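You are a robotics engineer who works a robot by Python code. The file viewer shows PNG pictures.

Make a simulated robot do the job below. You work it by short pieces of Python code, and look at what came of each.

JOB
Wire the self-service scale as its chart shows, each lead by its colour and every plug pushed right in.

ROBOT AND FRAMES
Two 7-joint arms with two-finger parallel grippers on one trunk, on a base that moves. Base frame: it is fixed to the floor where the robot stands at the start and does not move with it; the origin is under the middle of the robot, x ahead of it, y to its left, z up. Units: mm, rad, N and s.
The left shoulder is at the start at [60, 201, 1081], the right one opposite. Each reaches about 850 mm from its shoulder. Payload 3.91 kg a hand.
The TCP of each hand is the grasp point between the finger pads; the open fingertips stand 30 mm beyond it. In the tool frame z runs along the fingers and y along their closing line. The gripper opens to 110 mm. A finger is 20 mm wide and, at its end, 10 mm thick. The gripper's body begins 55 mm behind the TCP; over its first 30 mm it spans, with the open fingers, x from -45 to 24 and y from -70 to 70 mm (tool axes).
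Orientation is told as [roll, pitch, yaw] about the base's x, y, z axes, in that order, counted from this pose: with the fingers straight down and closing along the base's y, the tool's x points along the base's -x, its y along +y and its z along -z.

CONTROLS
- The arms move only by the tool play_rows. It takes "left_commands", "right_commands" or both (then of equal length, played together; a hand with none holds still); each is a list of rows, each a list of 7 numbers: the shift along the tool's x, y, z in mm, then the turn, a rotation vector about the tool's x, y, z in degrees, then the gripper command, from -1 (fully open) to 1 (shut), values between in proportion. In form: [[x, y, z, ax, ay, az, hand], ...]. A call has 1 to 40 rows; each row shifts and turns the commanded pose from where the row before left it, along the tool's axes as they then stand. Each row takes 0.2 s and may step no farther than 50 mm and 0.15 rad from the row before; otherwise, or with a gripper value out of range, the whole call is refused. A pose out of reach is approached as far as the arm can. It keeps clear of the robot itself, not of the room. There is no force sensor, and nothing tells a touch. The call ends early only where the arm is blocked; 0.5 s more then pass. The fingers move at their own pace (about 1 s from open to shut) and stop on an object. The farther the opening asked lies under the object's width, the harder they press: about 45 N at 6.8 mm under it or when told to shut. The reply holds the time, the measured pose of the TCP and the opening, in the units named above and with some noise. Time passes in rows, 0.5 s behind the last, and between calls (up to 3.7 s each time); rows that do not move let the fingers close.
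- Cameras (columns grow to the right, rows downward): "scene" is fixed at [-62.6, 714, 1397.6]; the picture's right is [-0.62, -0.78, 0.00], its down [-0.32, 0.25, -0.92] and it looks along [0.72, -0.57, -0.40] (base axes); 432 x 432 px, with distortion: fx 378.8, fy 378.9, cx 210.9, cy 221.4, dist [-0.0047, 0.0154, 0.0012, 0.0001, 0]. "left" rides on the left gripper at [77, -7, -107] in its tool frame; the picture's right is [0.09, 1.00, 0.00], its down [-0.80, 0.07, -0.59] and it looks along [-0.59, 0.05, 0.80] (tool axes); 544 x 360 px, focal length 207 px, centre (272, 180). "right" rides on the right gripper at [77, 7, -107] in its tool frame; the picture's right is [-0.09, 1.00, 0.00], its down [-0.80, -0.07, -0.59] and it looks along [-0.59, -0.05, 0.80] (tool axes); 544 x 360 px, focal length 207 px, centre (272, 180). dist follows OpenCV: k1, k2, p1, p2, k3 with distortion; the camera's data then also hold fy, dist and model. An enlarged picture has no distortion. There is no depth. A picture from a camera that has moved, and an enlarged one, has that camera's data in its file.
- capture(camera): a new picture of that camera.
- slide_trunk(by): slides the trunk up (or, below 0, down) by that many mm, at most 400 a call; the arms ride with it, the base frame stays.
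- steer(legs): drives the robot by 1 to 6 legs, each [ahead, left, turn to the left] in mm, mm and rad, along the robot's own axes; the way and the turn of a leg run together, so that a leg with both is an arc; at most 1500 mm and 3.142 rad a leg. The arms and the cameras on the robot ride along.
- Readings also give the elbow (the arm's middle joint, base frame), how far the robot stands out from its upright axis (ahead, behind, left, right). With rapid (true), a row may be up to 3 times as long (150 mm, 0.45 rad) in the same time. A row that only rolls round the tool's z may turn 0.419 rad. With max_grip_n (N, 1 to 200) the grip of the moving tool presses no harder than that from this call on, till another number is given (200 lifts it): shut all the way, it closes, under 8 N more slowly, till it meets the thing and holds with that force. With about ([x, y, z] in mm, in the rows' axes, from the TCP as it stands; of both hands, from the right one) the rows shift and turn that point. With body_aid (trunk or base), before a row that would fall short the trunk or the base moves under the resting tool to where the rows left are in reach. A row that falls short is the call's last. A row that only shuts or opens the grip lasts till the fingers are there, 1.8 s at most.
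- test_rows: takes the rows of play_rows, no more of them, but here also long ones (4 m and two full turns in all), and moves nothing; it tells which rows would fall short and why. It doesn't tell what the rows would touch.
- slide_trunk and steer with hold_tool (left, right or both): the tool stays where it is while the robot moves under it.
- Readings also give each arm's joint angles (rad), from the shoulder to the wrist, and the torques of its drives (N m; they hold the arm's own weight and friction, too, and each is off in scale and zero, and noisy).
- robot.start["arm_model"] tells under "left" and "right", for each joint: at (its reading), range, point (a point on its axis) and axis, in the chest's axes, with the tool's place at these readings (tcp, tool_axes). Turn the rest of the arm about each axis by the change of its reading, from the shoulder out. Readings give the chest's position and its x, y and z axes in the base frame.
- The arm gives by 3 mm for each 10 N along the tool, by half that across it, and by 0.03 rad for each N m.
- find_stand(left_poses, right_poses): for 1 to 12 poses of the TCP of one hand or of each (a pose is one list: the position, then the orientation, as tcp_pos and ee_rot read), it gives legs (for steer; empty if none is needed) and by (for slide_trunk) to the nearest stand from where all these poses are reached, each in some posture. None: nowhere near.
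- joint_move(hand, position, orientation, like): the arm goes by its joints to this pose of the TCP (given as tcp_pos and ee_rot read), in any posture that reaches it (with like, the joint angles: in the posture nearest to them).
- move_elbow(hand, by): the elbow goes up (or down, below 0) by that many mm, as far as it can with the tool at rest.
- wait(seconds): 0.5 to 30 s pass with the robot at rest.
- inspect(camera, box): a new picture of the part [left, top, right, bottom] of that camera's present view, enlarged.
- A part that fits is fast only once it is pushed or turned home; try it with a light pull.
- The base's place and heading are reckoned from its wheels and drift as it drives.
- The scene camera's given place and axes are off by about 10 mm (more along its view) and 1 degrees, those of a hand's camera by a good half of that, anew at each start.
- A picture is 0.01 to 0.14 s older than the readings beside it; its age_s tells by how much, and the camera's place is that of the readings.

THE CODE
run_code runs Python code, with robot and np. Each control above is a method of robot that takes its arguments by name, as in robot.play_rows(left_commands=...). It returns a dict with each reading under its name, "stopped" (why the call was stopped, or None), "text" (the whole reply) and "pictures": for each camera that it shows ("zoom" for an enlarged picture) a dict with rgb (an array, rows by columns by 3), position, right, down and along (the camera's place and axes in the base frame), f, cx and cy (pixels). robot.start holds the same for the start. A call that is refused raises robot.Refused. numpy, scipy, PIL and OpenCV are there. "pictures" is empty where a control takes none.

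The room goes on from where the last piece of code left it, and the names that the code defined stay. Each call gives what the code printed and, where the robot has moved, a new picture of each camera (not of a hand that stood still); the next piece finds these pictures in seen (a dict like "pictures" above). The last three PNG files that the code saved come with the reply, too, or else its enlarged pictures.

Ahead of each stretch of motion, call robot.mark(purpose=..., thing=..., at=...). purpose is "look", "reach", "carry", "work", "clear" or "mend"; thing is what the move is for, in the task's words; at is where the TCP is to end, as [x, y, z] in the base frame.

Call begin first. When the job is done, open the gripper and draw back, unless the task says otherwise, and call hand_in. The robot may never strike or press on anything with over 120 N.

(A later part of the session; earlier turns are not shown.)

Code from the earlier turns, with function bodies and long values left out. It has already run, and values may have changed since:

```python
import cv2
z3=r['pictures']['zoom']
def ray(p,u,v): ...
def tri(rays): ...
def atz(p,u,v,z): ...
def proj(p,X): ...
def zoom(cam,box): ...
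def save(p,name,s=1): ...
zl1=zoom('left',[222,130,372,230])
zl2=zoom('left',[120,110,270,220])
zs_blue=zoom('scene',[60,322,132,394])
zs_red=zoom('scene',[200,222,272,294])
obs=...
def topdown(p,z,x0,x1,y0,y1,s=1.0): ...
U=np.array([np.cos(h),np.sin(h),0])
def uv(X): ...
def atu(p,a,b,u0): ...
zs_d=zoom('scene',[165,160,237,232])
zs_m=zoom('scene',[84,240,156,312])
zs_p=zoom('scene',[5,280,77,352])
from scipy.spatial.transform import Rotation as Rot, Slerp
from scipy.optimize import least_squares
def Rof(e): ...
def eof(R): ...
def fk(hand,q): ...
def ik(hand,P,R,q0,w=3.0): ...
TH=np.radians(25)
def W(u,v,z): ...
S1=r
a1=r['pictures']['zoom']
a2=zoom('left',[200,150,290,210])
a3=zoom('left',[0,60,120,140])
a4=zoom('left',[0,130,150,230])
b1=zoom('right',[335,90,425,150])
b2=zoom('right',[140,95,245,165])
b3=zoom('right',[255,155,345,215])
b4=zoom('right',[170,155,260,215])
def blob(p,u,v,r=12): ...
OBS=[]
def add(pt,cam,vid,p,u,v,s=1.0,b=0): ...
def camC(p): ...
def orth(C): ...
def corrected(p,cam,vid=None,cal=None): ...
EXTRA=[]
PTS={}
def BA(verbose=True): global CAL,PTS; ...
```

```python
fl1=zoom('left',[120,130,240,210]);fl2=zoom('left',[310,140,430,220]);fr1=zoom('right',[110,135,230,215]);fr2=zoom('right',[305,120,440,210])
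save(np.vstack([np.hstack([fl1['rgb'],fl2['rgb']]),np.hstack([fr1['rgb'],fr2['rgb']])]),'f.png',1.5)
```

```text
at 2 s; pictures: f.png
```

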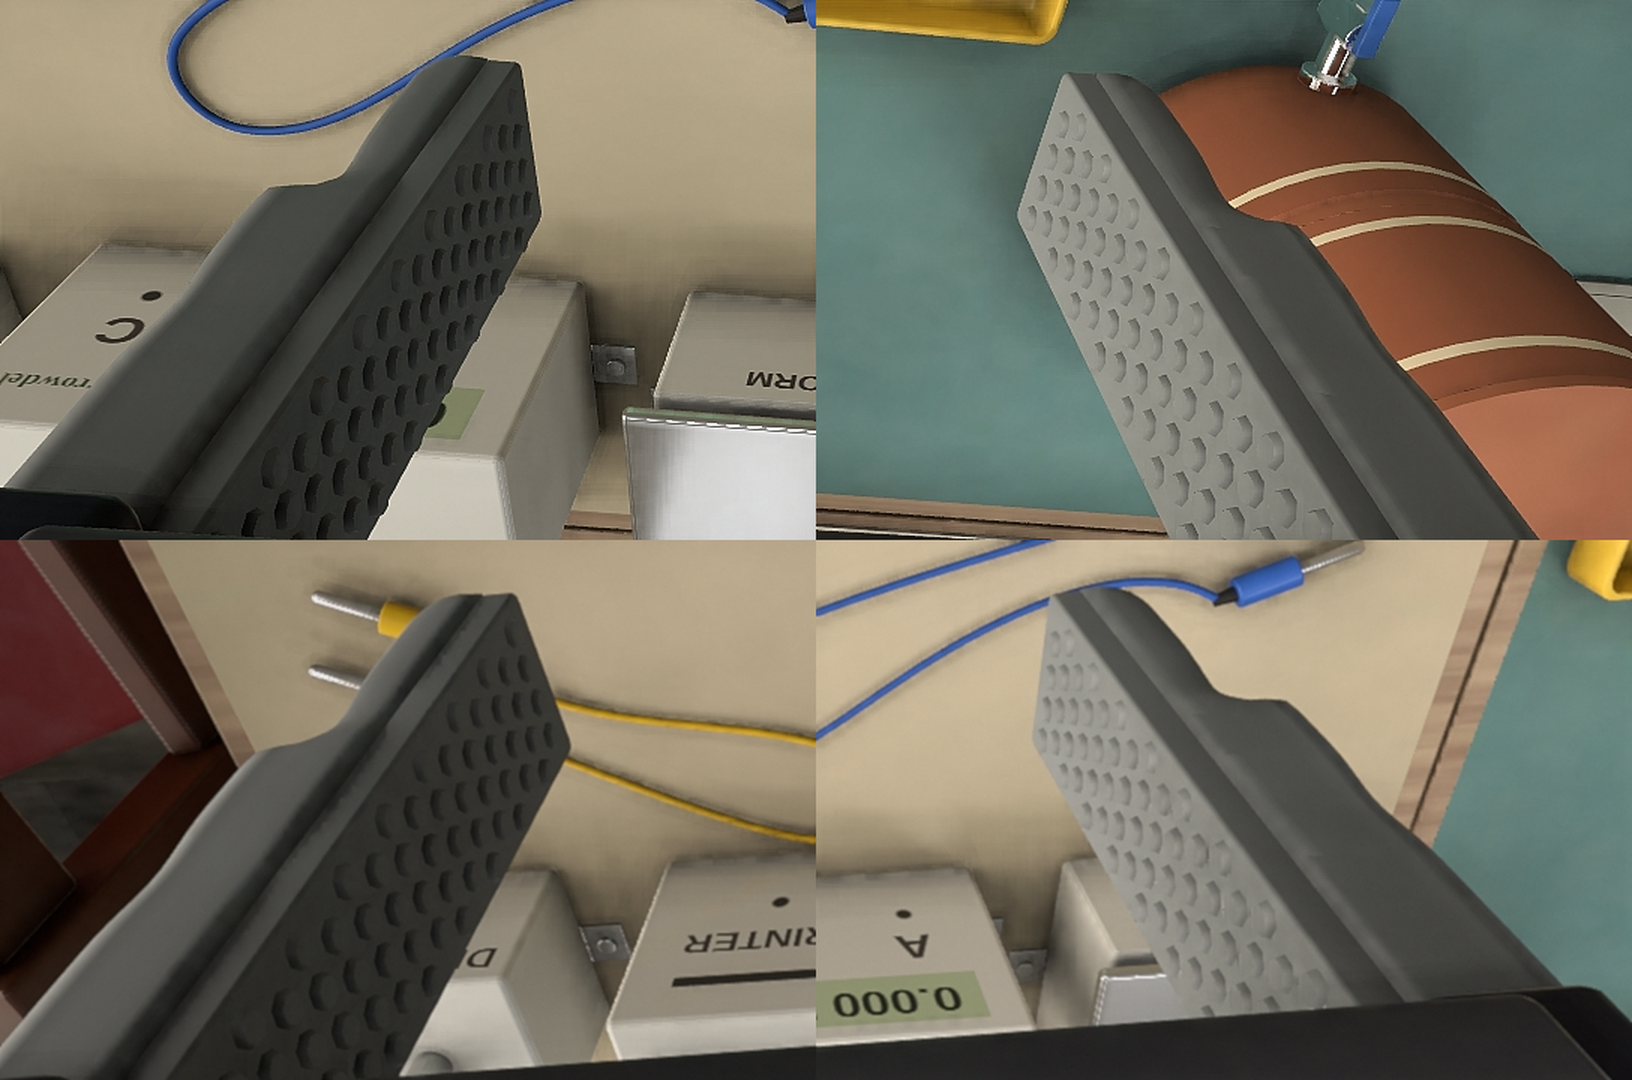

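```python
def mount(hd):
    sg=1 if hd=='left' else -1
    a=np.radians(5.05)*sg;pt=np.radians(36.48)
    Rz=Rot.from_rotvec([0,0,-a]).as_matrix()
    C=Rz@np.stack([[0,1,0],[-np.cos(pt),0,-np.sin(pt)],[-np.sin(pt),0,np.cos(pt)]],1)
    return Rz@np.array([77.8,0,-107.3]),C
print(mount('left'),mount('right'))
def toolpose(p,hd):
    o,C=mount(hd);R=orth(camC(p))@C.T;return np.array(p['position'])-R@o,R
def toolcam(p,hd,cal=None):
    o,C=mount(hd);q=dict(p);q.update(position=o,right=C[:,0],down=C[:,1],along=C[:,2]);return corrected(q,hd,None,cal)
FING=[('left',fl1,-54.9,(519,63),(541,215)),('left',fl2,54.9,(247,72),(201,215)),('right',fr1,-55,(515,54),(571,207)),('right',fr2,55,(233,55),(217,201))]
def fingres(cal,P):
    res=[]
    for hd,p,y,n,f in FING:
        q=toolcam(p,hd,cal)
        res+=list((proj(q,[10,y,30])-(np.array(n)+.5)/1.5+.5)/3.0)+list((proj(q,[-10,y,30])-(np.array(f)+.5)/1.5+.5)/3.0)
    return np.array(res)
def level(cal,P):
    z=np.array([P[k][2] for k in P if k.endswith('tip') and k[1] in '12']);s=np.array([P[k][2] for k in ('A','B','C','PLAT','PR','DI')])
    return np.r_[(z-z.mean())/1.0,(s-s.mean())/0.7]
EXTRA[:]=[fingres,level]
s=BA();print(fingres(CAL,PTS)*3)
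```

```text
(array([  77.5 ,   -6.85, -107.3 ]), array([[ 0.09, -0.8 , -0.59],
       [ 1.  ,  0.07,  0.05],
       [ 0.  , -0.59,  0.8 ]])) (array([  77.5 ,    6.85, -107.3 ]), array([[-0.09, -0.8 , -0.59],
       [ 1.  , -0.07, -0.05],
       [ 0.  , -0.59,  0.8 ]]))
cost 14.9 nobs 66
left [ 0.21  0.   -0.29] [0.45 0.01 0.16] sd [0.46 0.75 0.66] [0.25 0.13 0.15]
right [3.02 3.18 6.65] [-0.24  0.75  0.39] sd [0.63 0.75 0.67] [0.26 0.19 0.14]
scene [-5.9   3.75 -3.24] [0.44 0.53 1.1 ] sd [3.15 3.71 2.79] [0.2  0.2  0.25]
odo [-0.35  2.04 -0.  ]
A [856.07 163.9  858.92] sd [3.1  1.25 3.28]
B [855.72  93.71 858.94] sd [3.2  1.35 3.27]
C [855.27  23.52 858.96] sd [3.31 1.53 3.27]
DI [ 853.42 -307.34  858.97] sd [4.2  3.17 3.35]
PLAT [857.11 339.24 858.93] sd [2.97 1.37 3.34]
PR [ 854.53 -137.07  858.88] sd [3.8  2.23 3.36]
b1tail [670.7  296.98 825.02] sd [2.45 1.05 3.5 ]
b1tip [649.61 361.04 824.46] sd [2.37 1.14 3.56]
b2tail [707.61 309.84 824.87] sd [2.61 1.11 3.57]
b2tip [686.45 373.65 824.62] sd [2.53 1.22 3.61]
r1tail [ 606.29 -153.26  823.94] sd [2.85 2.46 3.52]
r1tip [ 617.37 -220.1   824.93] sd [3.08 2.96 3.6 ]
r2tail [ 644.85 -146.5   824.33] sd [3.01 2.43 3.55]
r2tip [ 655.54 -213.24  824.87] sd [3.28 2.9  3.61]
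y1tail [ 723.55 -251.44  824.45] sd [4.19 3.41 3.96]
y1tip [ 695.31 -314.45  824.43] sd [3.9  3.62 3.71]
y2tail [ 757.59 -265.69  826.01] sd [5.9  5.28 5.27]
y2tip [ 730.61 -330.74  824.39] sd [4.26 3.84 3.77]
large []
[ 0.18 -3.09  0.4   3.05  0.95 -1.75 -1.68  3.   -0.04 -2.99  2.04  1.96  0.21 -1.7  -2.05  2.96]
at 2 s; pictures: none, as the robot has not moved
```

```python
def G(w): return float(np.clip(1-2*w/110,-1,1))
def actual(hd): return toolpose(robot.capture(camera=hd)['pictures'][hd],hd)
CMD={hd:actual(hd) for hd in('left','right')};GR={'left':-1.0,'right':-1.0}
def sstep(t): t=np.clip(t,0,1);return t*t*(3-2*t)
def bez(cp,s):
    cp=[np.array(c,float) for c in cp]
    while len(cp)>1: cp=[a+(b-a)*s for a,b in zip(cp[:-1],cp[1:])]
    return cp[0]
def ease(n,a=0.3):
    t=(np.arange(n)+.5)/n;v=np.minimum(1,np.minimum(t,1-t)/a);v=np.sin(v*np.pi/2);return np.cumsum(v)/v.sum()
def curve(P0,Ra,ctrl,Rb,n,rwin=(0,1),a=0.3):
    ss=np.linspace(0,1,400);pp=np.array([bez([P0]+list(ctrl),x) for x in ss])
    L=np.r_[0,np.cumsum(np.linalg.norm(np.diff(pp,axis=0),axis=1))]
    ea,eb=eof(Ra),eof(Rb);out=[]
    for e in ease(n,a):
        x=np.interp(e*L[-1],L,ss) if L[-1]>1e-6 else e
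        k=np.clip((e-rwin[0])/(rwin[1]-rwin[0]),0,1)
        out.append((bez([P0]+list(ctrl),x),Rof(ea+(eb-ea)*k)))
    return out
def torows(P,R,poses,grips):
    rows=[]
    if np.isscalar(grips): grips=[grips]*len(poses)
    for (p,r),g in zip(poses,grips):
        rows.append([float(x) for x in np.r_[R.T@(p-P),np.degrees(Rot.from_matrix(R.T@r).as_rotvec()),g]]);P,R=p,r
    return rows
def lim(rows):
    a=np.array(rows);return round(np.linalg.norm(a[:,:3],axis=1).max(),1),round(np.radians(np.linalg.norm(a[:,3:6],axis=1).max()),3)
LAST=None
def play(test=False,show=True,**kw):
    global LAST
    args={k:v for k,v in kw.items() if k not in('left','right')}
    for hd in('left','right'):
        if hd in kw:
            args[hd+'_commands']=torows(*CMD[hd],*kw[hd]);print(hd,'rows',len(args[hd+'_commands']),lim(args[hd+'_commands']))
    if test:
        r=robot.test_rows(**{k:v for k,v in args.items() if k.endswith('commands')});print(r['text']);return r
    r=robot.play_rows(**args);LAST=r
    print('t',r['time_s'],'stopped',r['stopped'])
    for hd in('left','right'):
        if hd in kw:
            CMD[hd]=kw[hd][0][-1];GR[hd]=args[hd+'_commands'][-1][6]
            P,R=actual(hd)
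            print(hd,'uv',uv(P),'err',uv(P-CMD[hd][0]),'rot err deg',np.degrees(uv(Rot.from_matrix(R@CMD[hd][1].T).as_rotvec())),'grip',r[hd+'_grip_width'],'q',r[hd+'_joint angles'],'tq',r[hd+'_joint torques'],'elbow',uv(np.array(r[hd+'_elbow'])))
    if r['stopped']: print(r['text'])
    return r
Z=np.array([0,0,1.])
def grasp_pose(tip,tail,zax,back=0.0):
    d=tip-tail;d[2]=0;d/=np.linalg.norm(d)
    front=tip-28*d  # front face of the body
    P=front-(25.7+back)*d;P[2]=zax+24.9
    return P,Rof([0,-TH,np.arctan2(d[1],d[0])]),d
Pl,Rl,dl=grasp_pose(PTS['b2tip'],PTS['b2tail'],824.7);Pr,Rr_,dr=grasp_pose(PTS['y2tip'],PTS['y2tail'],824.7)
print(uv(Pl),np.degrees(eof(Rl)),uv(Pr),np.degrees(eof(Rr_)))
n=22
preL=Pl-55*Rl[:,2];preR=Pr+110*Z
tl=curve(*CMD['left'],[preL-130*Rl[:,2],preL],Rl,n,(0,0.95));tr=curve(*CMD['right'],[preR+200*Z-40*U,preR],Rr_,n,(0,0.95))
gs=[-1+(G(32)+1)*sstep(i/12) for i in range(1,n+1)]
play(test=True,left=(tl,gs),right=(tr,gs))
```

```text
[703.35 322.68 849.6 ] [  0.   -25.   125.35] [ 751.19 -281.14  849.6 ] [  0.   -25.   -95.53]
left rows 22 (np.float64(26.0), np.float64(0.118))
right rows 22 (np.float64(30.8), np.float64(0.123))
every row is in reach
at 2 s; pictures: scene
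```

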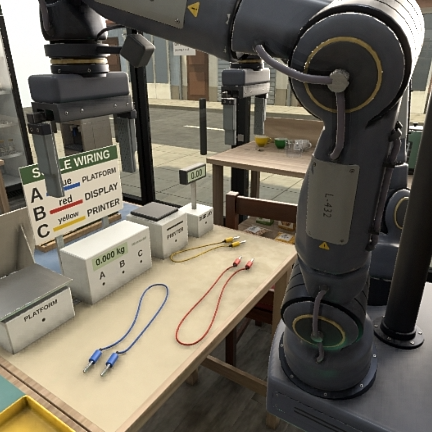

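```python
def fl(P): return [round(float(x),1) for x in P]
robot.mark(purpose='reach',thing='blue lead plug (right hand to the yellow lead)',at=fl(preL))
r=play(left=(tl,gs),right=(tr,gs))
```

```text
left rows 22 (np.float64(26.0), np.float64(0.118))
right rows 22 (np.float64(30.8), np.float64(0.123))
t 7.5 stopped None
left uv [709.31 301.25 898.56] err [-1.36  0.64 -0.88] rot err deg [-0.01  0.1  -0.31] grip 32.1 q [-0.089, 0.845, -0.058, 1.539, -0.801, 1.131, 2.447] tq [-6.79, -15.5, 0.6, -4.08, -0.36, 0.22, -0.03] elbow [ 521.18  294.18 1299.3 ]
right uv [ 750.45 -281.69  959.76] err [-0.73 -0.56  0.16] rot err deg [0.03 0.01 0.05] grip 31.9 q [-0.346, 0.904, -0.675, 1.299, -0.272, 1.162, 1.983] tq [-6.33, -13.8, -1.18, -5.26, -0.44, 0.22, -0.02] elbow [ 517.17 -151.95 1309.2 ]
at 7 s; pictures: scene, right, left
```

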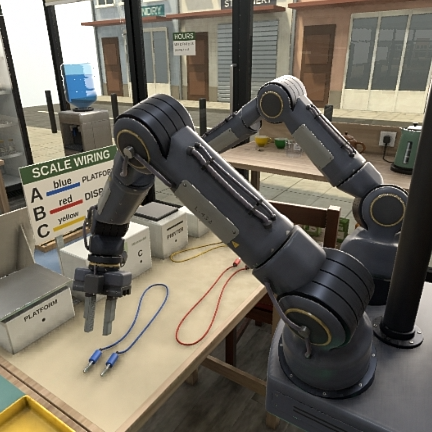

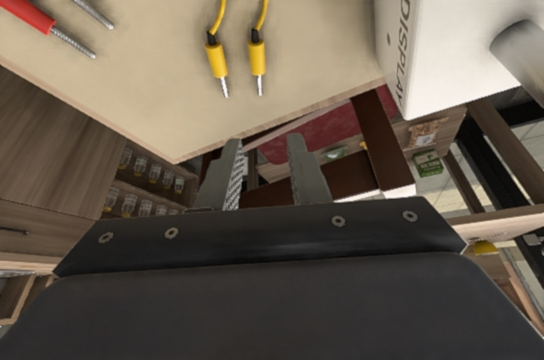

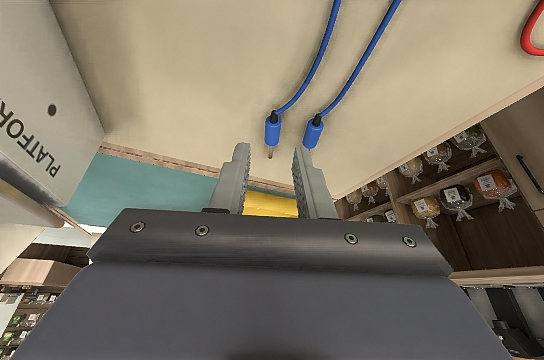

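```python
def mosaic(ps,name='m.png',cols=2):
    ims=[]
    for p in ps:
        im=p['rgb'] if isinstance(p,dict) else p
        c=np.zeros((max((q['rgb'] if isinstance(q,dict) else q).shape[0] for q in ps),544,3),'u1');c[:im.shape[0],:im.shape[1]]=im;ims.append(c)
    while len(ims)%cols: ims.append(np.zeros_like(ims[0]))
    save(np.vstack([np.hstack(ims[i:i+cols]) for i in range(0,len(ims),cols)]),name)
def zat(cam,u,v,k=6):
    Wd,H=(432,432) if cam=='scene' else (544,360)
    w,hh=int(np.ceil(Wd/k)),int(np.ceil(H/k));l=int(np.clip(u-w/2,0,Wd-w));t=int(np.clip(v-hh/2,0,H-hh))
    return zoom(cam,[l,t,l+w,t+hh])
c1=zat('left',285,135);c2=zat('left',52,110);c3=zat('right',240,65,5);c4=zat('right',390,42);c5=zat('right',80,30,5)
for p in (c1,c2): 
    q=corrected(p,'left');print({k:proj(q,PTS[k]) for k in('b1tip','b1tail','b2tip','b2tail','PLAT')})
for p in (c3,c4,c5): 
    q=corrected(p,'right');print({k:proj(q,PTS[k]) for k in('y1tip','y1tail','y2tip','y2tail','DI','r1tip','r2tip')})
save(c1,'c1.png',2);save(c3,'c3.png',2);mosaic([c2,c4,c5])
```

```text
{'b1tip': array([377.58, 312.22]), 'b1tail': array([472.96,  43.23]), 'b2tip': array([174.02, 299.8 ]), 'b2tail': array([200.73,  23.68]), 'PLAT': array([-1171.64,    -4.45])}
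{'b1tip': array([1770.48,  461.72]), 'b1tail': array([1865.86,  192.73]), 'b2tip': array([1566.92,  449.3 ]), 'b2tail': array([1593.63,  173.18]), 'PLAT': array([221.26, 145.05])}
{'y1tip': array([233.64, 331.45]), 'y1tail': array([147.1 ,  -6.25]), 'y2tip': array([403.11, 321.11]), 'y2tail': array([362.79, -23.7 ]), 'DI': array([1057.21,   30.3 ]), 'r1tip': array([-422.35,  129.31]), 'r2tip': array([-333.17,  -17.96])}
{'y1tip': array([-670.62,  498.99]), 'y1tail': array([-774.29,   94.49]), 'y2tip': array([-467.64,  486.61]), 'y2tail': array([-515.94,   73.59]), 'DI': array([315.84, 138.28]), 'r1tip': array([-1456.37,   256.87]), 'r2tip': array([-1349.56,    80.47])}
{'y1tip': array([1032.14,  475.85]), 'y1tail': array([945.6 , 138.15]), 'y2tip': array([1201.61,  465.51]), 'y2tail': array([1161.29,  120.7 ]), 'DI': array([1855.71,  174.7 ]), 'r1tip': array([376.15, 273.71]), 'r2tip': array([465.33, 126.44])}
at 7 s; pictures: c1.png, c3.png, m.png
```

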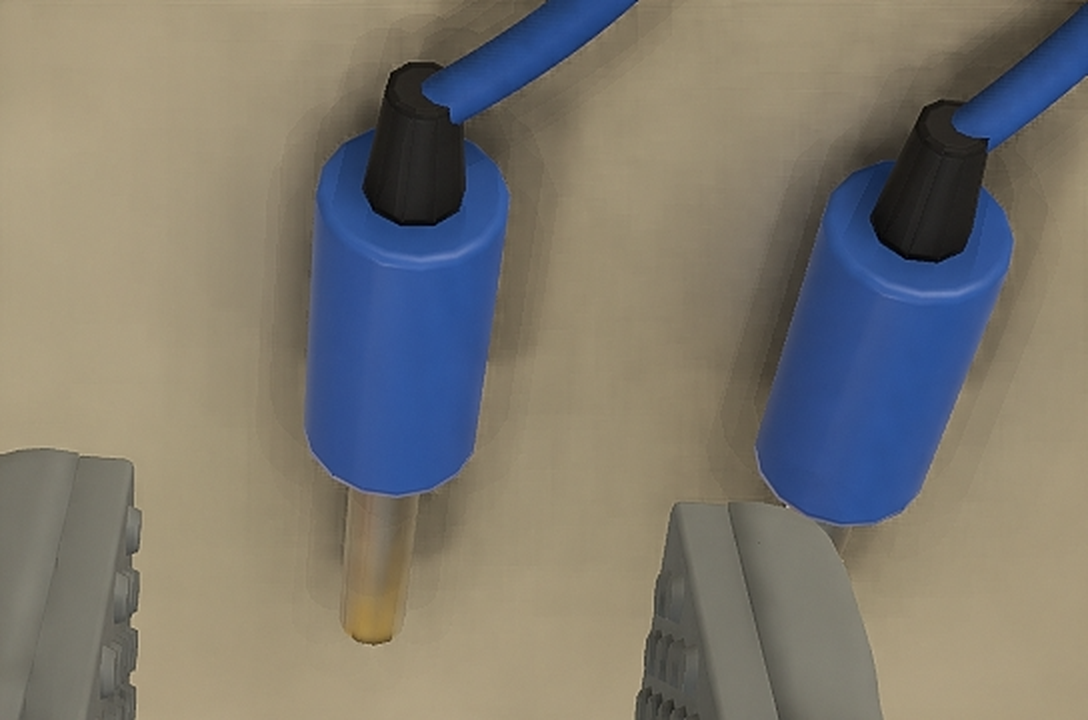

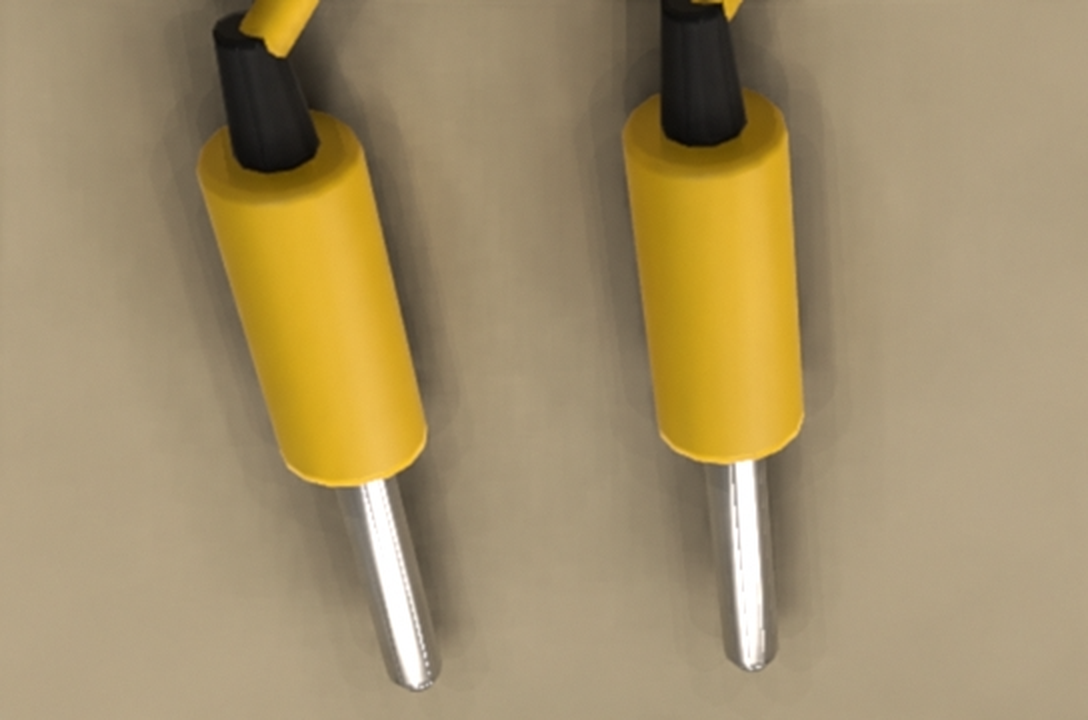

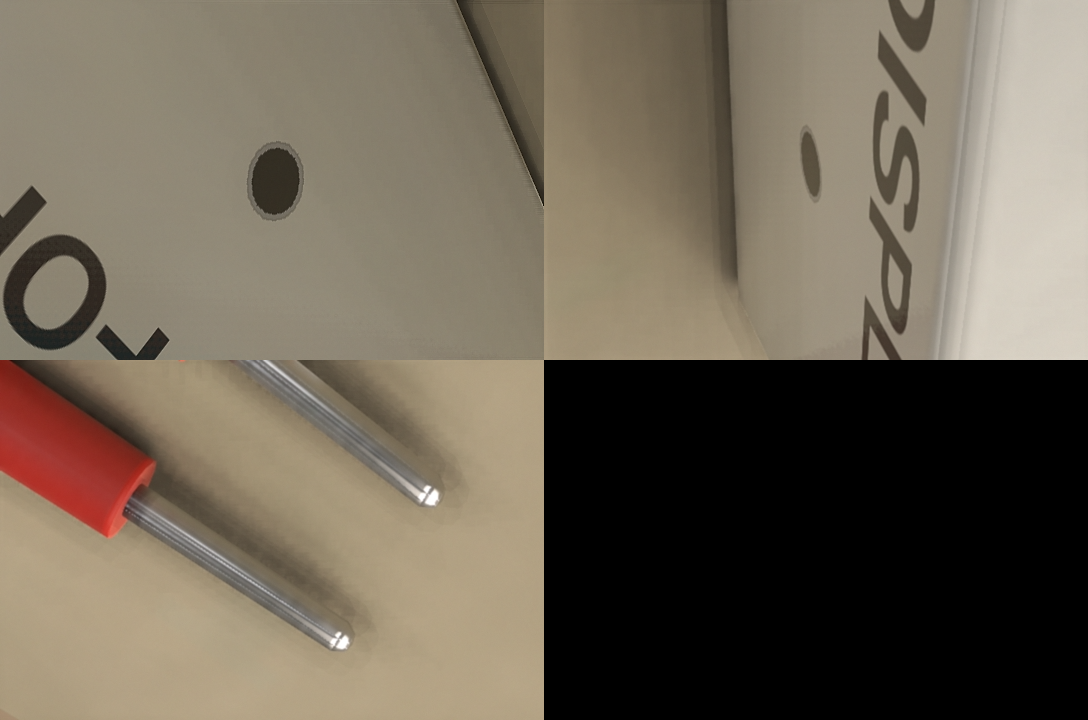

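```python
for k,(a,b) in dict(b2tail=(209,46),b1tail=(475,64),b2tip=(186,318)).items(): add(k,'left','left2',c1,a,b,3)
add('PLAT','left','left2',c2,275,181,1.0,48)
for k,(a,b) in dict(y1tail=(121,15),y1tip=(209,343),y2tail=(346,4),y2tip=(376,333)).items(): add(k,'right','right2',c3,a,b,3)
add('DI','right','right2',c4,267,164,1.0,42)
for k,(a,b) in dict(r1tip=(347,282),r2tip=(437,138)).items(): add(k,'right','right2',c5,a,b,4)
FW=9.6
def fingres(cal,P):
    res=[]
    for hd,p,y,n,f in FING:
        q=toolcam(p,hd,cal)
        res+=list((proj(q,[FW,y,30])-(np.array(n)+.5)/1.5+.5)/4.0)+list((proj(q,[-FW,y,30])-(np.array(f)+.5)/1.5+.5)/4.0)
    return np.array(res)
EXTRA[:]=[fingres,level]
s=BA();print(fingres(CAL,PTS)*4)
```

```text
cost 21.4 nobs 77
left [ 0.76  0.7  -1.91] [ 0.65 -0.06  0.28] sd [0.45 0.45 0.65] [0.09 0.09 0.09]
right [2.85 4.   5.58] [0.03 0.82 0.47] sd [0.53 0.49 0.55] [0.1  0.09 0.09]
scene [-8.63  3.8  -3.14] [0.44 0.79 1.07] sd [2.56 2.9  1.62] [0.14 0.12 0.14]
odo [-0.21  1.75 -0.  ]
A [852.22 164.37 860.47] sd [0.75 0.49 0.86]
B [851.66  94.43 860.5 ] sd [0.76 0.49 0.88]
C [851.02  24.47 860.57] sd [0.75 0.5  0.89]
DI [ 848.48 -305.82  860.49] sd [0.82 0.91 1.12]
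PLAT [852.98 339.44 860.99] sd [0.65 0.53 0.69]
PR [ 849.65 -135.31  860.71] sd [0.88 0.63 0.97]
b1tail [668.35 297.78 826.56] sd [0.6  0.49 0.79]
b1tip [646.84 361.61 826.74] sd [0.72 0.63 0.93]
b2tail [705.06 310.46 826.56] sd [0.59 0.52 0.81]
b2tip [683.4  374.07 827.01] sd [0.63 0.58 0.78]
r1tail [ 602.56 -151.41  826.18] sd [1.1  1.11 1.64]
r1tip [ 613.34 -217.35  827.35] sd [0.73 0.6  0.91]
r2tail [ 640.97 -144.68  826.5 ] sd [1.21 1.11 1.66]
r2tip [ 651.52 -210.83  827.08] sd [0.72 0.58 0.91]
y1tail [ 719.05 -250.04  826.35] sd [0.69 0.74 1.21]
y1tip [ 690.63 -311.65  826.85] sd [0.74 0.83 1.01]
y2tail [ 753.99 -266.58  826.35] sd [0.68 0.88 1.38]
y2tip [ 725.51 -327.62  826.93] sd [0.76 0.93 1.06]
large []
[ 1.74  1.16  1.27  1.93 -5.86  0.26 -6.07  0.29  3.25  0.35  3.2   0.49 -3.12  1.08 -4.36  1.01]
at 7 s; pictures: none, as the robot has not moved
```

```python
q=corrected(c1,'left','left2');d=(PTS['b2tip']-PTS['b2tail']);print('len',np.linalg.norm(d));d/=np.linalg.norm(d)
X=PTS['b2tail']+11*d;dep=(X-q['position'])@q['along'];print('dia',96.5/q['f']*dep)
print([ (t,proj(q,PTS['b2tail']+t*d).round(1).tolist()) for t in (8,10,12,36,38,40,42)])
Pl,Rl,dl=grasp_pose(PTS['b2tip'],PTS['b2tail'],826.7+0.5)
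print(uv(Pl),np.degrees(eof(Rl)))
robot.mark(purpose='reach',thing='blue lead plug',at=fl(Pl))
t=curve(*CMD['left'],[Pl-25*Rl[:,2],Pl],Rl,6,(0,0.6))
r=play(left=(t+[t[-1]],[G(32)]*6+[1.0]))
```

```text
len 67.20078924557654
dia 14.664507272930203
[(8, [206.9, 87.2]), (10, [206.0, 97.1]), (12, [205.1, 106.8]), (36, [195.4, 210.3]), (38, [194.7, 218.1]), (40, [194.0, 225.6]), (42, [193.3, 233.1])]
[700.71 323.23 852.1 ] [ -0.   -25.   125.81]
left rows 7 (np.float64(11.2), np.float64(0.003))
t 9.6 stopped None
left uv [700.71 320.59 855.14] err [ 0.   -2.65  3.04] rot err deg [ 0.21 -0.07 -0.21] grip 13.4 q [-0.033, 0.911, -0.087, 1.576, -0.86, 1.014, 2.499] tq [-6.87, -15.98, 0.47, -3.85, -0.29, 0.36, -0.06] elbow [ 536.12  301.64 1277.7 ]
at 10 s; pictures: scene, left
```

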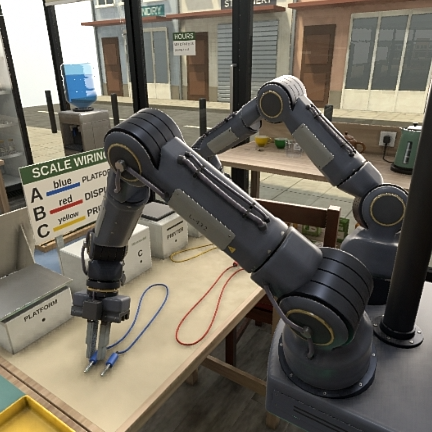

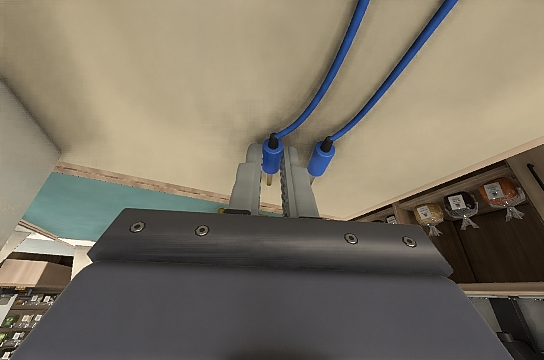

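```python
d1=zat('left',275,163);d2=zat('scene',98,352);d3=zat('left',320,160)
save(d1,'c1.png',2);save(d2,'c2.png',2);save(d3,'c3.png',1)
q=corrected(d3,'left');print({k:proj(q,PTS[k]) for k in('b1tip','b1tail')})
q=corrected(d1,'left');print({k:proj(q,PTS[k]) for k in('b2tip','b2tail')})
print(r['text'])
```

```text
{'b1tip': array([199.22, 327.19]), 'b1tail': array([332.74,  50.63])}
{'b2tip': array([228.47, 294.76]), 'b2tail': array([260.18,   7.28])}
time_s: 9.6
left_tcp_pos: [576.7, 511.9, 853.6]
left_ee_rot: [-0.003, -0.441, 2.195]
left_grip_width: 13.4
left_joint angles: [-0.033, 0.911, -0.087, 1.576, -0.86, 1.014, 2.499]
left_joint torques: [-6.87, -15.98, 0.47, -3.85, -0.29, 0.36, -0.06]
left_elbow: [424.5, 445.2, 1277.7]
right_tcp_pos: [802.3, -50.6, 959.6]
right_ee_rot: [-0.003, -0.435, -1.664]
right_grip_width: 31.9
right_joint angles: [-0.346, 0.906, -0.675, 1.299, -0.272, 1.161, 1.983]
right_joint torques: [-6.26, -13.59, -1.35, -5.3, -0.43, 0.18, 0.0]
right_elbow: [541.9, 10.5, 1309.2]
left joints allow a turn about the tool's z of: [5.585, -1.745]
trunk travel left (down, up): [-525.0, 65.0]
robot x, y, heading: [187.4, 97.9, 0.302]
stands out: [620.0, 287.0, 327.0, 351.0]
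chest position: [192.4, 97.4, 1081.8]
chest axes: [[0.9551, 0.2964, -0.0026], [-0.2964, 0.9551, -0.0001], [0.0025, 0.0009, 1.0]]
at 10 s; pictures: c1.png, c2.png, c3.png
```

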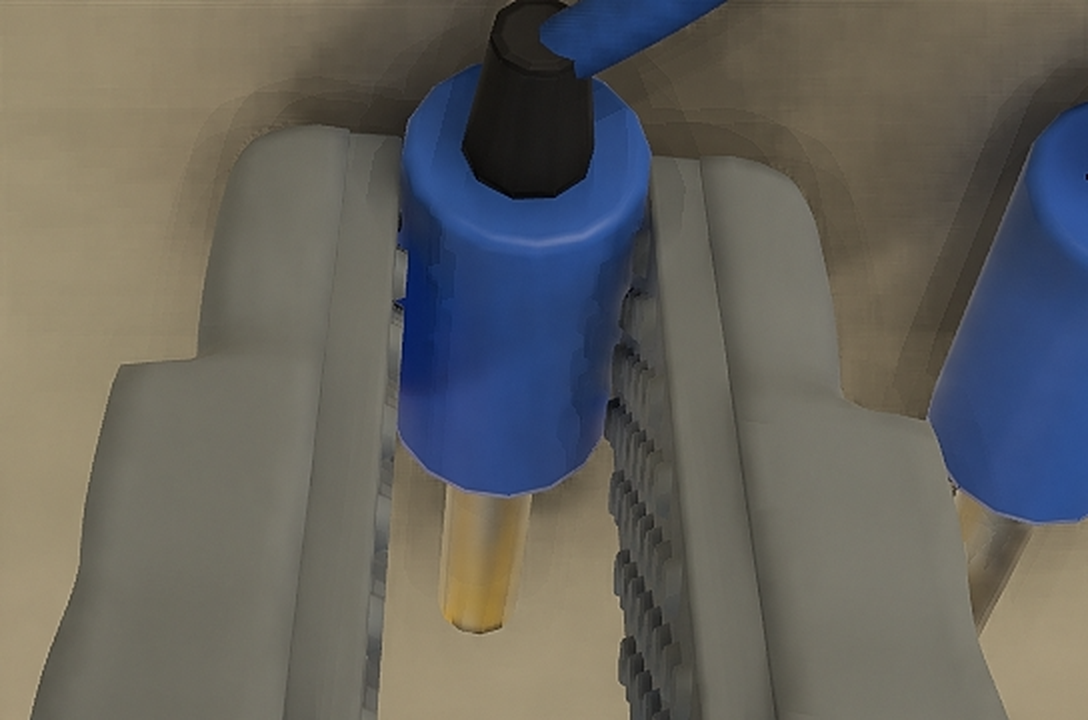

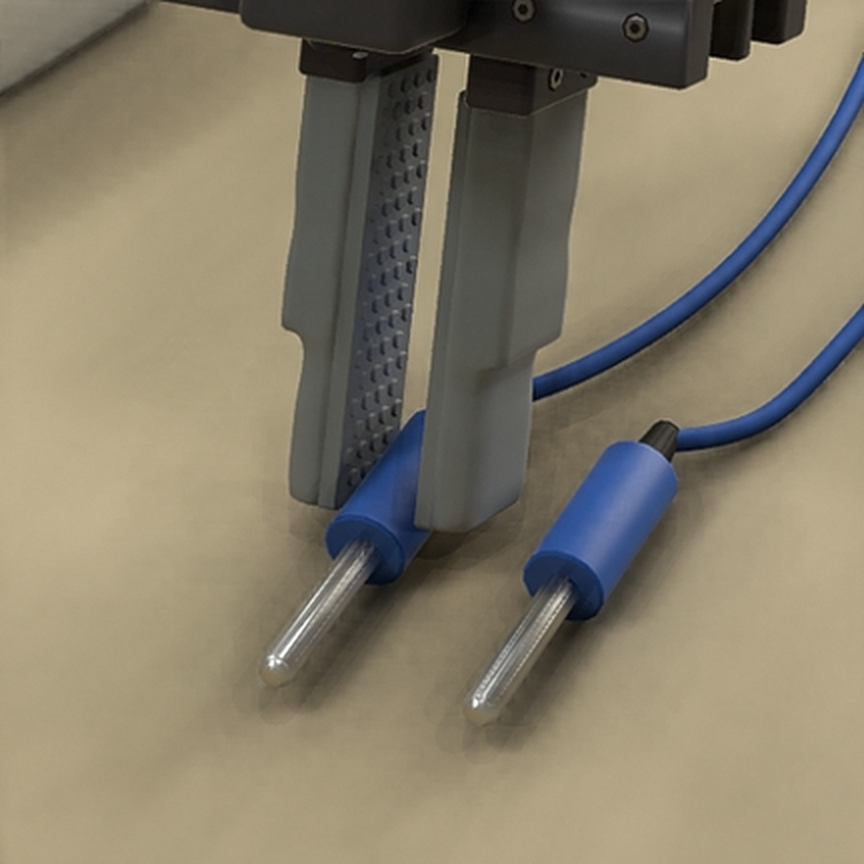

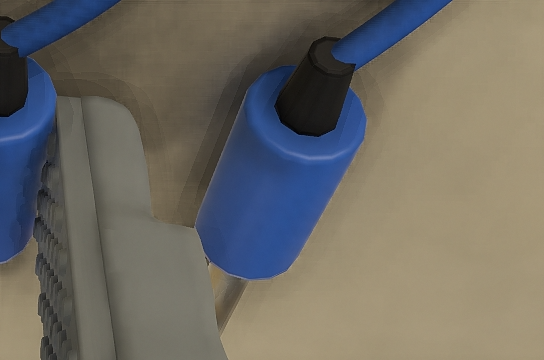

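```python
for hd in('left','right'):
    P,R=actual(hd);Rm=Rof(r[hd+'_ee_rot']);print(hd,uv(P),'reading-camderived (tool)',R.T@(np.array(r[hd+'_tcp_pos'])-P),np.degrees(Rot.from_matrix(R.T@Rm).as_rotvec()))
add('b1tail','left','left3',d3,327,56,3)
s=BA(False)
def overlay(p,cam,segs,name,s=2,vid=None):
    q=corrected(p,cam,vid);im=cv2.resize(p['rgb'],None,fx=s,fy=s,interpolation=cv2.INTER_CUBIC)
    for col,pl in segs:
        pts=np.array([(proj(q,X)+.5)*s-.5 for X in pl]);cv2.polylines(im,[np.round(pts*16).astype('i4')],False,col,1,cv2.LINE_AA,4)
    save(im,name)
P,R=actual('left')
segs=[((255,0,0),[P+R@np.array(v) for v in [(10,y,0),(10,y,30),(-10,y,30),(-10,y,0)]]) for y in(-7.2,7.2,-16.7,16.7)]
segs+=[((0,255,0),[PTS[k+'tip'],PTS[k+'tail']]) for k in('b1','b2')]
overlay(d2,'scene',segs,'c2.png')
print(uv(PTS['b1tail']),uv(PTS['b2tail']),uv(P+R@[10,0,30]))
```

```text
left [700.71 320.59 855.14] reading-camderived (tool) [ 0.5  -0.53  1.47] [-0.02 -0.09 -0.1 ]
right [ 750.55 -281.62  959.67] reading-camderived (tool) [-0.43  2.26  0.28] [ 0.08  0.06 -0.12]
[668.48 298.01 826.8 ] [705.14 310.57 826.7 ] [699.6  324.13 823.74]
at 10 s; pictures: c2.png
```

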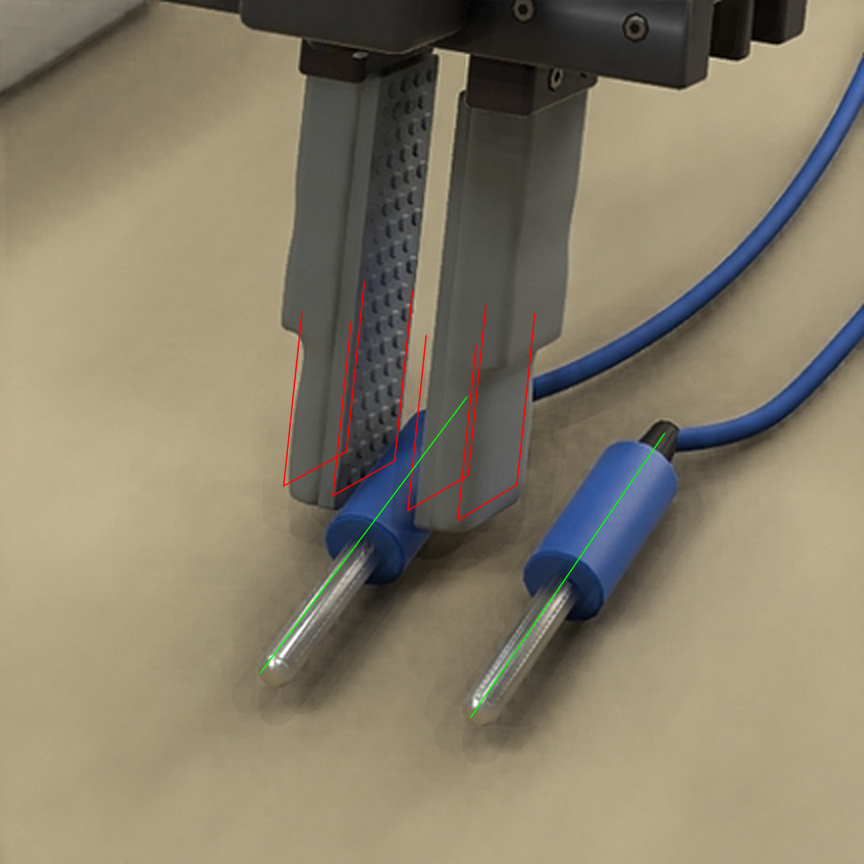

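```python
def held_from_table(p,hd,tail_px,tip_px,z=826.7):
    q=corrected(p,hd);P,R=toolpose(p,hd)
    a=atz(q,*tail_px,z);b=atz(q,*tip_px,z);print('len',np.linalg.norm(b-a),'tail',uv(a),'tip',uv(b))
    return R.T@(a-P),R.T@(b-P)
ta,ti=held_from_table(d1,'left',(265,17.5),(236.5,311))
print(ta,ti,(ti-ta)/np.linalg.norm(ti-ta))
HN=np.radians(16.6);N=np.array([np.cos(HN),np.sin(HN),0]);S_=np.array([-N[1],N[0],0])
def align(ta,ti):
    d=(ti-ta)/np.linalg.norm(ti-ta);y=np.array([0,1.,0]);y=y-d*(d@y);y/=np.linalg.norm(y)
    return np.stack([N,S_,np.cross(N,S_)],1)@np.stack([d,y,np.cross(d,y)],1).T
Ri=align(ta,ti);print(np.degrees(eof(Ri)))
Pi=PTS['A']-20*N-Ri@ti;print(uv(Pi))
P0_,R0_=CMD['left']
t=curve(P0_,R0_,[P0_+85*Z,Pi-70*N+25*Z,Pi],Ri,20,(0.1,0.9))
for p_,r_ in t[::2]: print(uv(p_),uv(p_+r_@ti))
rr=play(test=True,left=(t,1.0))
if 'every row' in rr['text']:
    robot.mark(purpose='carry',thing='blue lead plug to socket A',at=fl(Pi))
    r=play(left=(t,1.0))
    e1=zat('left',275,165);save(e1,'c1.png',2)
```

```text
len 71.79170596864766 tail [703.91 311.56 826.7 ] tip [679.87 379.21 826.7 ]
[20.77 -0.09 21.67] [-44.2    1.13  52.2 ] [-0.9   0.02  0.43]
[  0.   -25.17  15.62]
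[770.13 164.98 889.06]
[700.71 323.21 853.96] [679.61 381.64 825.33]
[700.73 321.18 867.86] [679.63 379.61 839.23]
[701.1  309.11 888.78] [691.75 370.54 860.17]
[702.83 285.46 903.84] [712.4  346.87 875.26]
[706.48 258.17 910.62] [734.17 313.83 882.07]
[712.56 230.48 911.9 ] [755.78 275.18 883.38]
[722.07 203.89 909.07] [776.79 233.45 880.58]
[736.81 180.75 902.63] [797.9  192.47 874.17]
[755.5  167.63 894.63] [817.71 167.27 866.19]
[768.38 165.03 889.69] [830.59 164.66 861.25]
left rows 20 (np.float64(14.2), np.float64(0.153))
every row is in reach
left rows 20 (np.float64(14.2), np.float64(0.153))
Traceback (most recent call last):
  File "code23", line 20, in <module>
    r=play(left=(t,1.0))
  File "code16", line 38, in play
    r=robot.play_rows(**args);LAST=r
Refused: row 6 steps farther than a row can; nothing moved
at 10 s; pictures: scene
```

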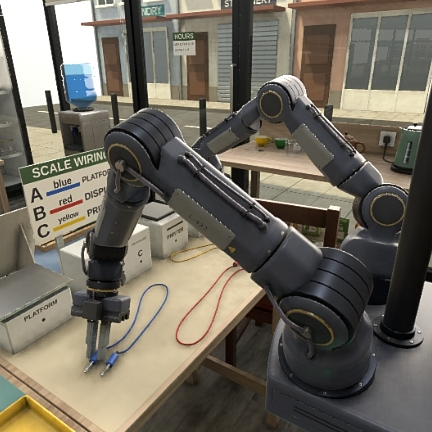

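```python
t=curve(P0_,R0_,[P0_+85*Z,Pi-70*N+25*Z,Pi],Ri,22,(0.08,0.92))
robot.mark(purpose='carry',thing='blue lead plug to socket A',at=fl(Pi))
r=play(left=(t,1.0))
e1=zat('left',275,165);save(e1,'c1.png',2)
e2=zat('scene',100,280);save(e2,'c2.png',2)
```

```text
left rows 22 (np.float64(12.9), np.float64(0.133))
t 14.4 stopped None
left uv [769.83 163.99 889.26] err [-0.29 -0.99  0.19] rot err deg [ 0.04  0.   -0.01] grip 13.4 q [-0.021, 0.827, 0.194, 1.745, -1.33, 0.517, 1.199] tq [-6.94, -15.44, 2.27, -3.69, -0.28, -0.15, -0.02] elbow [ 515.48  311.08 1297.1 ]
at 14 s; pictures: scene, left, c1.png, c2.png
```

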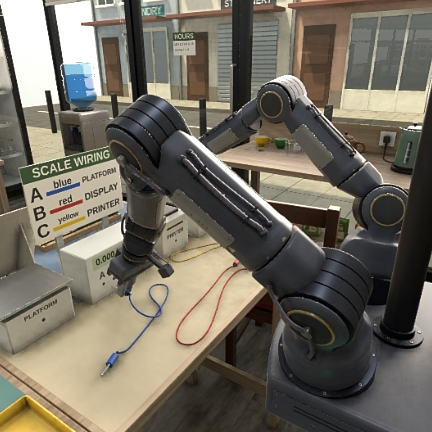

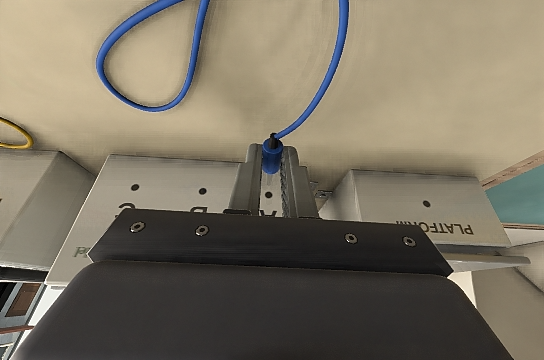

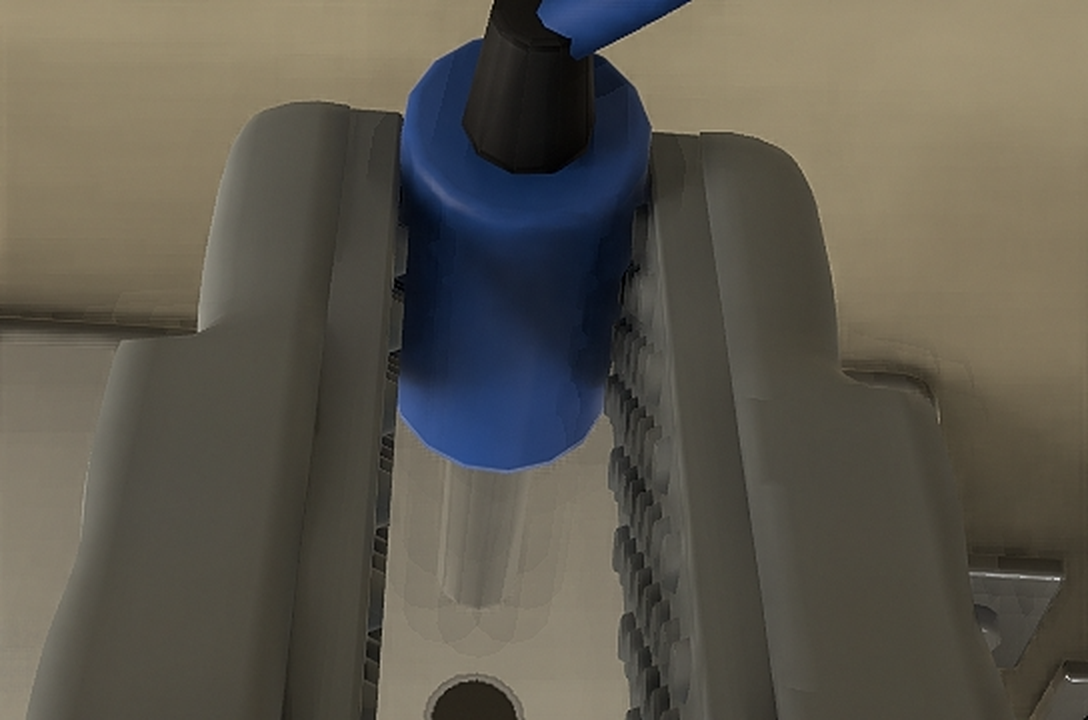

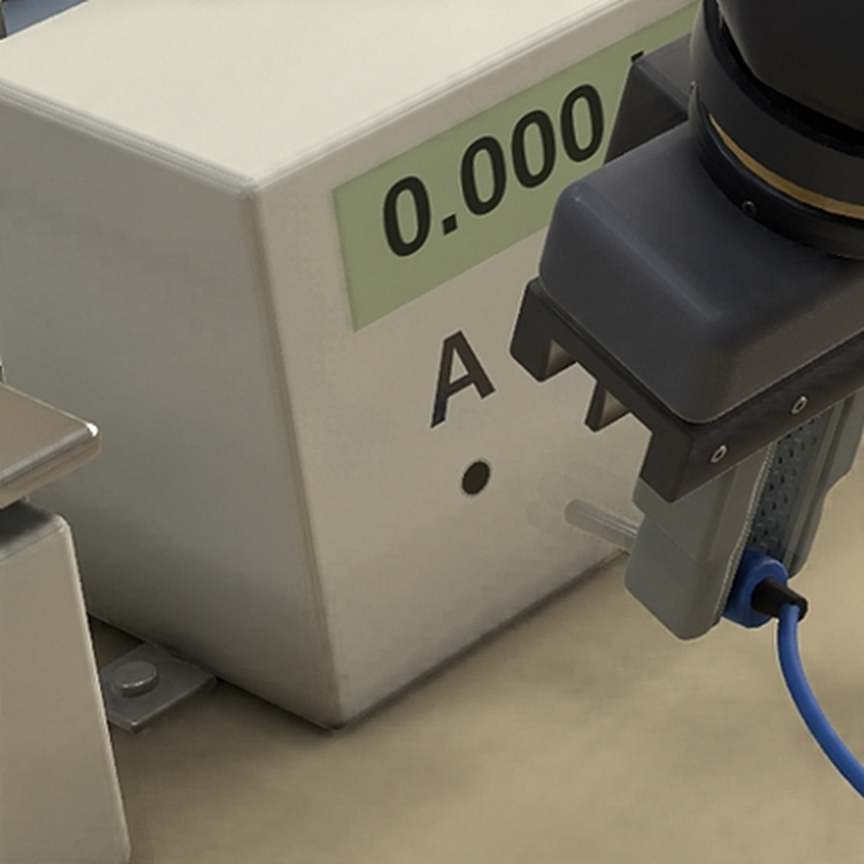

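```python
def sock(cam,vid,name,k=6,rad=None,sig=1.0):
    full=robot.capture(camera=cam)['pictures'][cam]
    u,v=proj(corrected(full,cam),PTS[name]);p=zat(cam,u,v,k)
    q=corrected(p,cam);a,b=proj(q,PTS[name]);dep=(PTS[name]-q['position'])@q['along']
    rad=rad or int(6.5*q['f']/dep)
    u2,v2=blob(p,a,b,rad);print(name,'pred',round(a,1),round(b,1),'obs',round(u2,1),round(v2,1),'px/mm',round(q['f']/dep,2))
    OBS.append((name,cam,vid,p,u2,v2,sig));return p
ps=[sock('left','left4',n) for n in('A','B','C','PLAT')]
print(blob(e2,238,239,13),proj(corrected(e2,'scene'),PTS['A']))
mosaic(ps)
im=e2['rgb'][200:340,220:420];save(im,'c2.png',6)
s=BA()
```

```text
A pred 272.8 183.7 obs 272.5 191.4 px/mm 5.61
B pred 276.8 185.7 obs 278.8 193.3 px/mm 5.68
C pred 276.7 181.0 obs 281.2 188.5 px/mm 5.75
PLAT pred 272.8 184.3 obs 260.5 190.9 px/mm 5.47
(np.float64(237.5068218181818), np.float64(238.58176)) [237.26 238.43]
cost 26.7 nobs 82
left [ 0.3   0.49 -3.41] [0.55 0.01 0.27] sd [0.41 0.46 0.38] [0.09 0.08 0.07]
right [2.99 3.87 5.15] [-0.06  0.83  0.48] sd [0.55 0.49 0.53] [0.1  0.09 0.09]
scene [-7.36  3.5  -4.02] [0.47 0.71 1.16] sd [2.51 2.83 1.46] [0.13 0.12 0.14]
odo [-0.19  1.84 -0.  ]
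A [852.87 164.39 861.6 ] sd [0.6  0.38 0.64]
B [852.32  94.4  861.61] sd [0.67 0.39 0.67]
C [851.64  24.47 861.65] sd [0.65 0.45 0.69]
DI [ 848.53 -305.1   861.83] sd [0.8  0.81 0.94]
PLAT [854.28 339.3  861.64] sd [0.4  0.44 0.58]
PR [ 850.21 -135.32  861.79] sd [0.84 0.56 0.83]
b1tail [669.   297.68 827.1 ] sd [0.54 0.39 0.66]
b1tip [647.49 361.63 827.32] sd [0.69 0.56 0.87]
b2tail [705.82 310.37 827.02] sd [0.55 0.47 0.76]
b2tip [684.06 374.1  827.64] sd [0.61 0.51 0.71]
r1tail [ 603.1  -151.44  826.76] sd [1.09 1.09 1.61]
r1tip [ 613.91 -217.38  827.93] sd [0.7  0.58 0.86]
r2tail [ 641.53 -144.72  827.15] sd [1.21 1.09 1.62]
r2tip [ 652.1  -210.86  827.71] sd [0.69 0.56 0.86]
y1tail [ 719.57 -249.96  827.15] sd [0.67 0.7  1.14]
y1tip [ 691.16 -311.57  827.55] sd [0.72 0.79 0.93]
y2tail [ 754.47 -266.38  827.3 ] sd [0.68 0.84 1.31]
y2tip [ 726.02 -327.5   827.68] sd [0.76 0.89 0.98]
large []
at 14 s; pictures: m.png, c2.png
```

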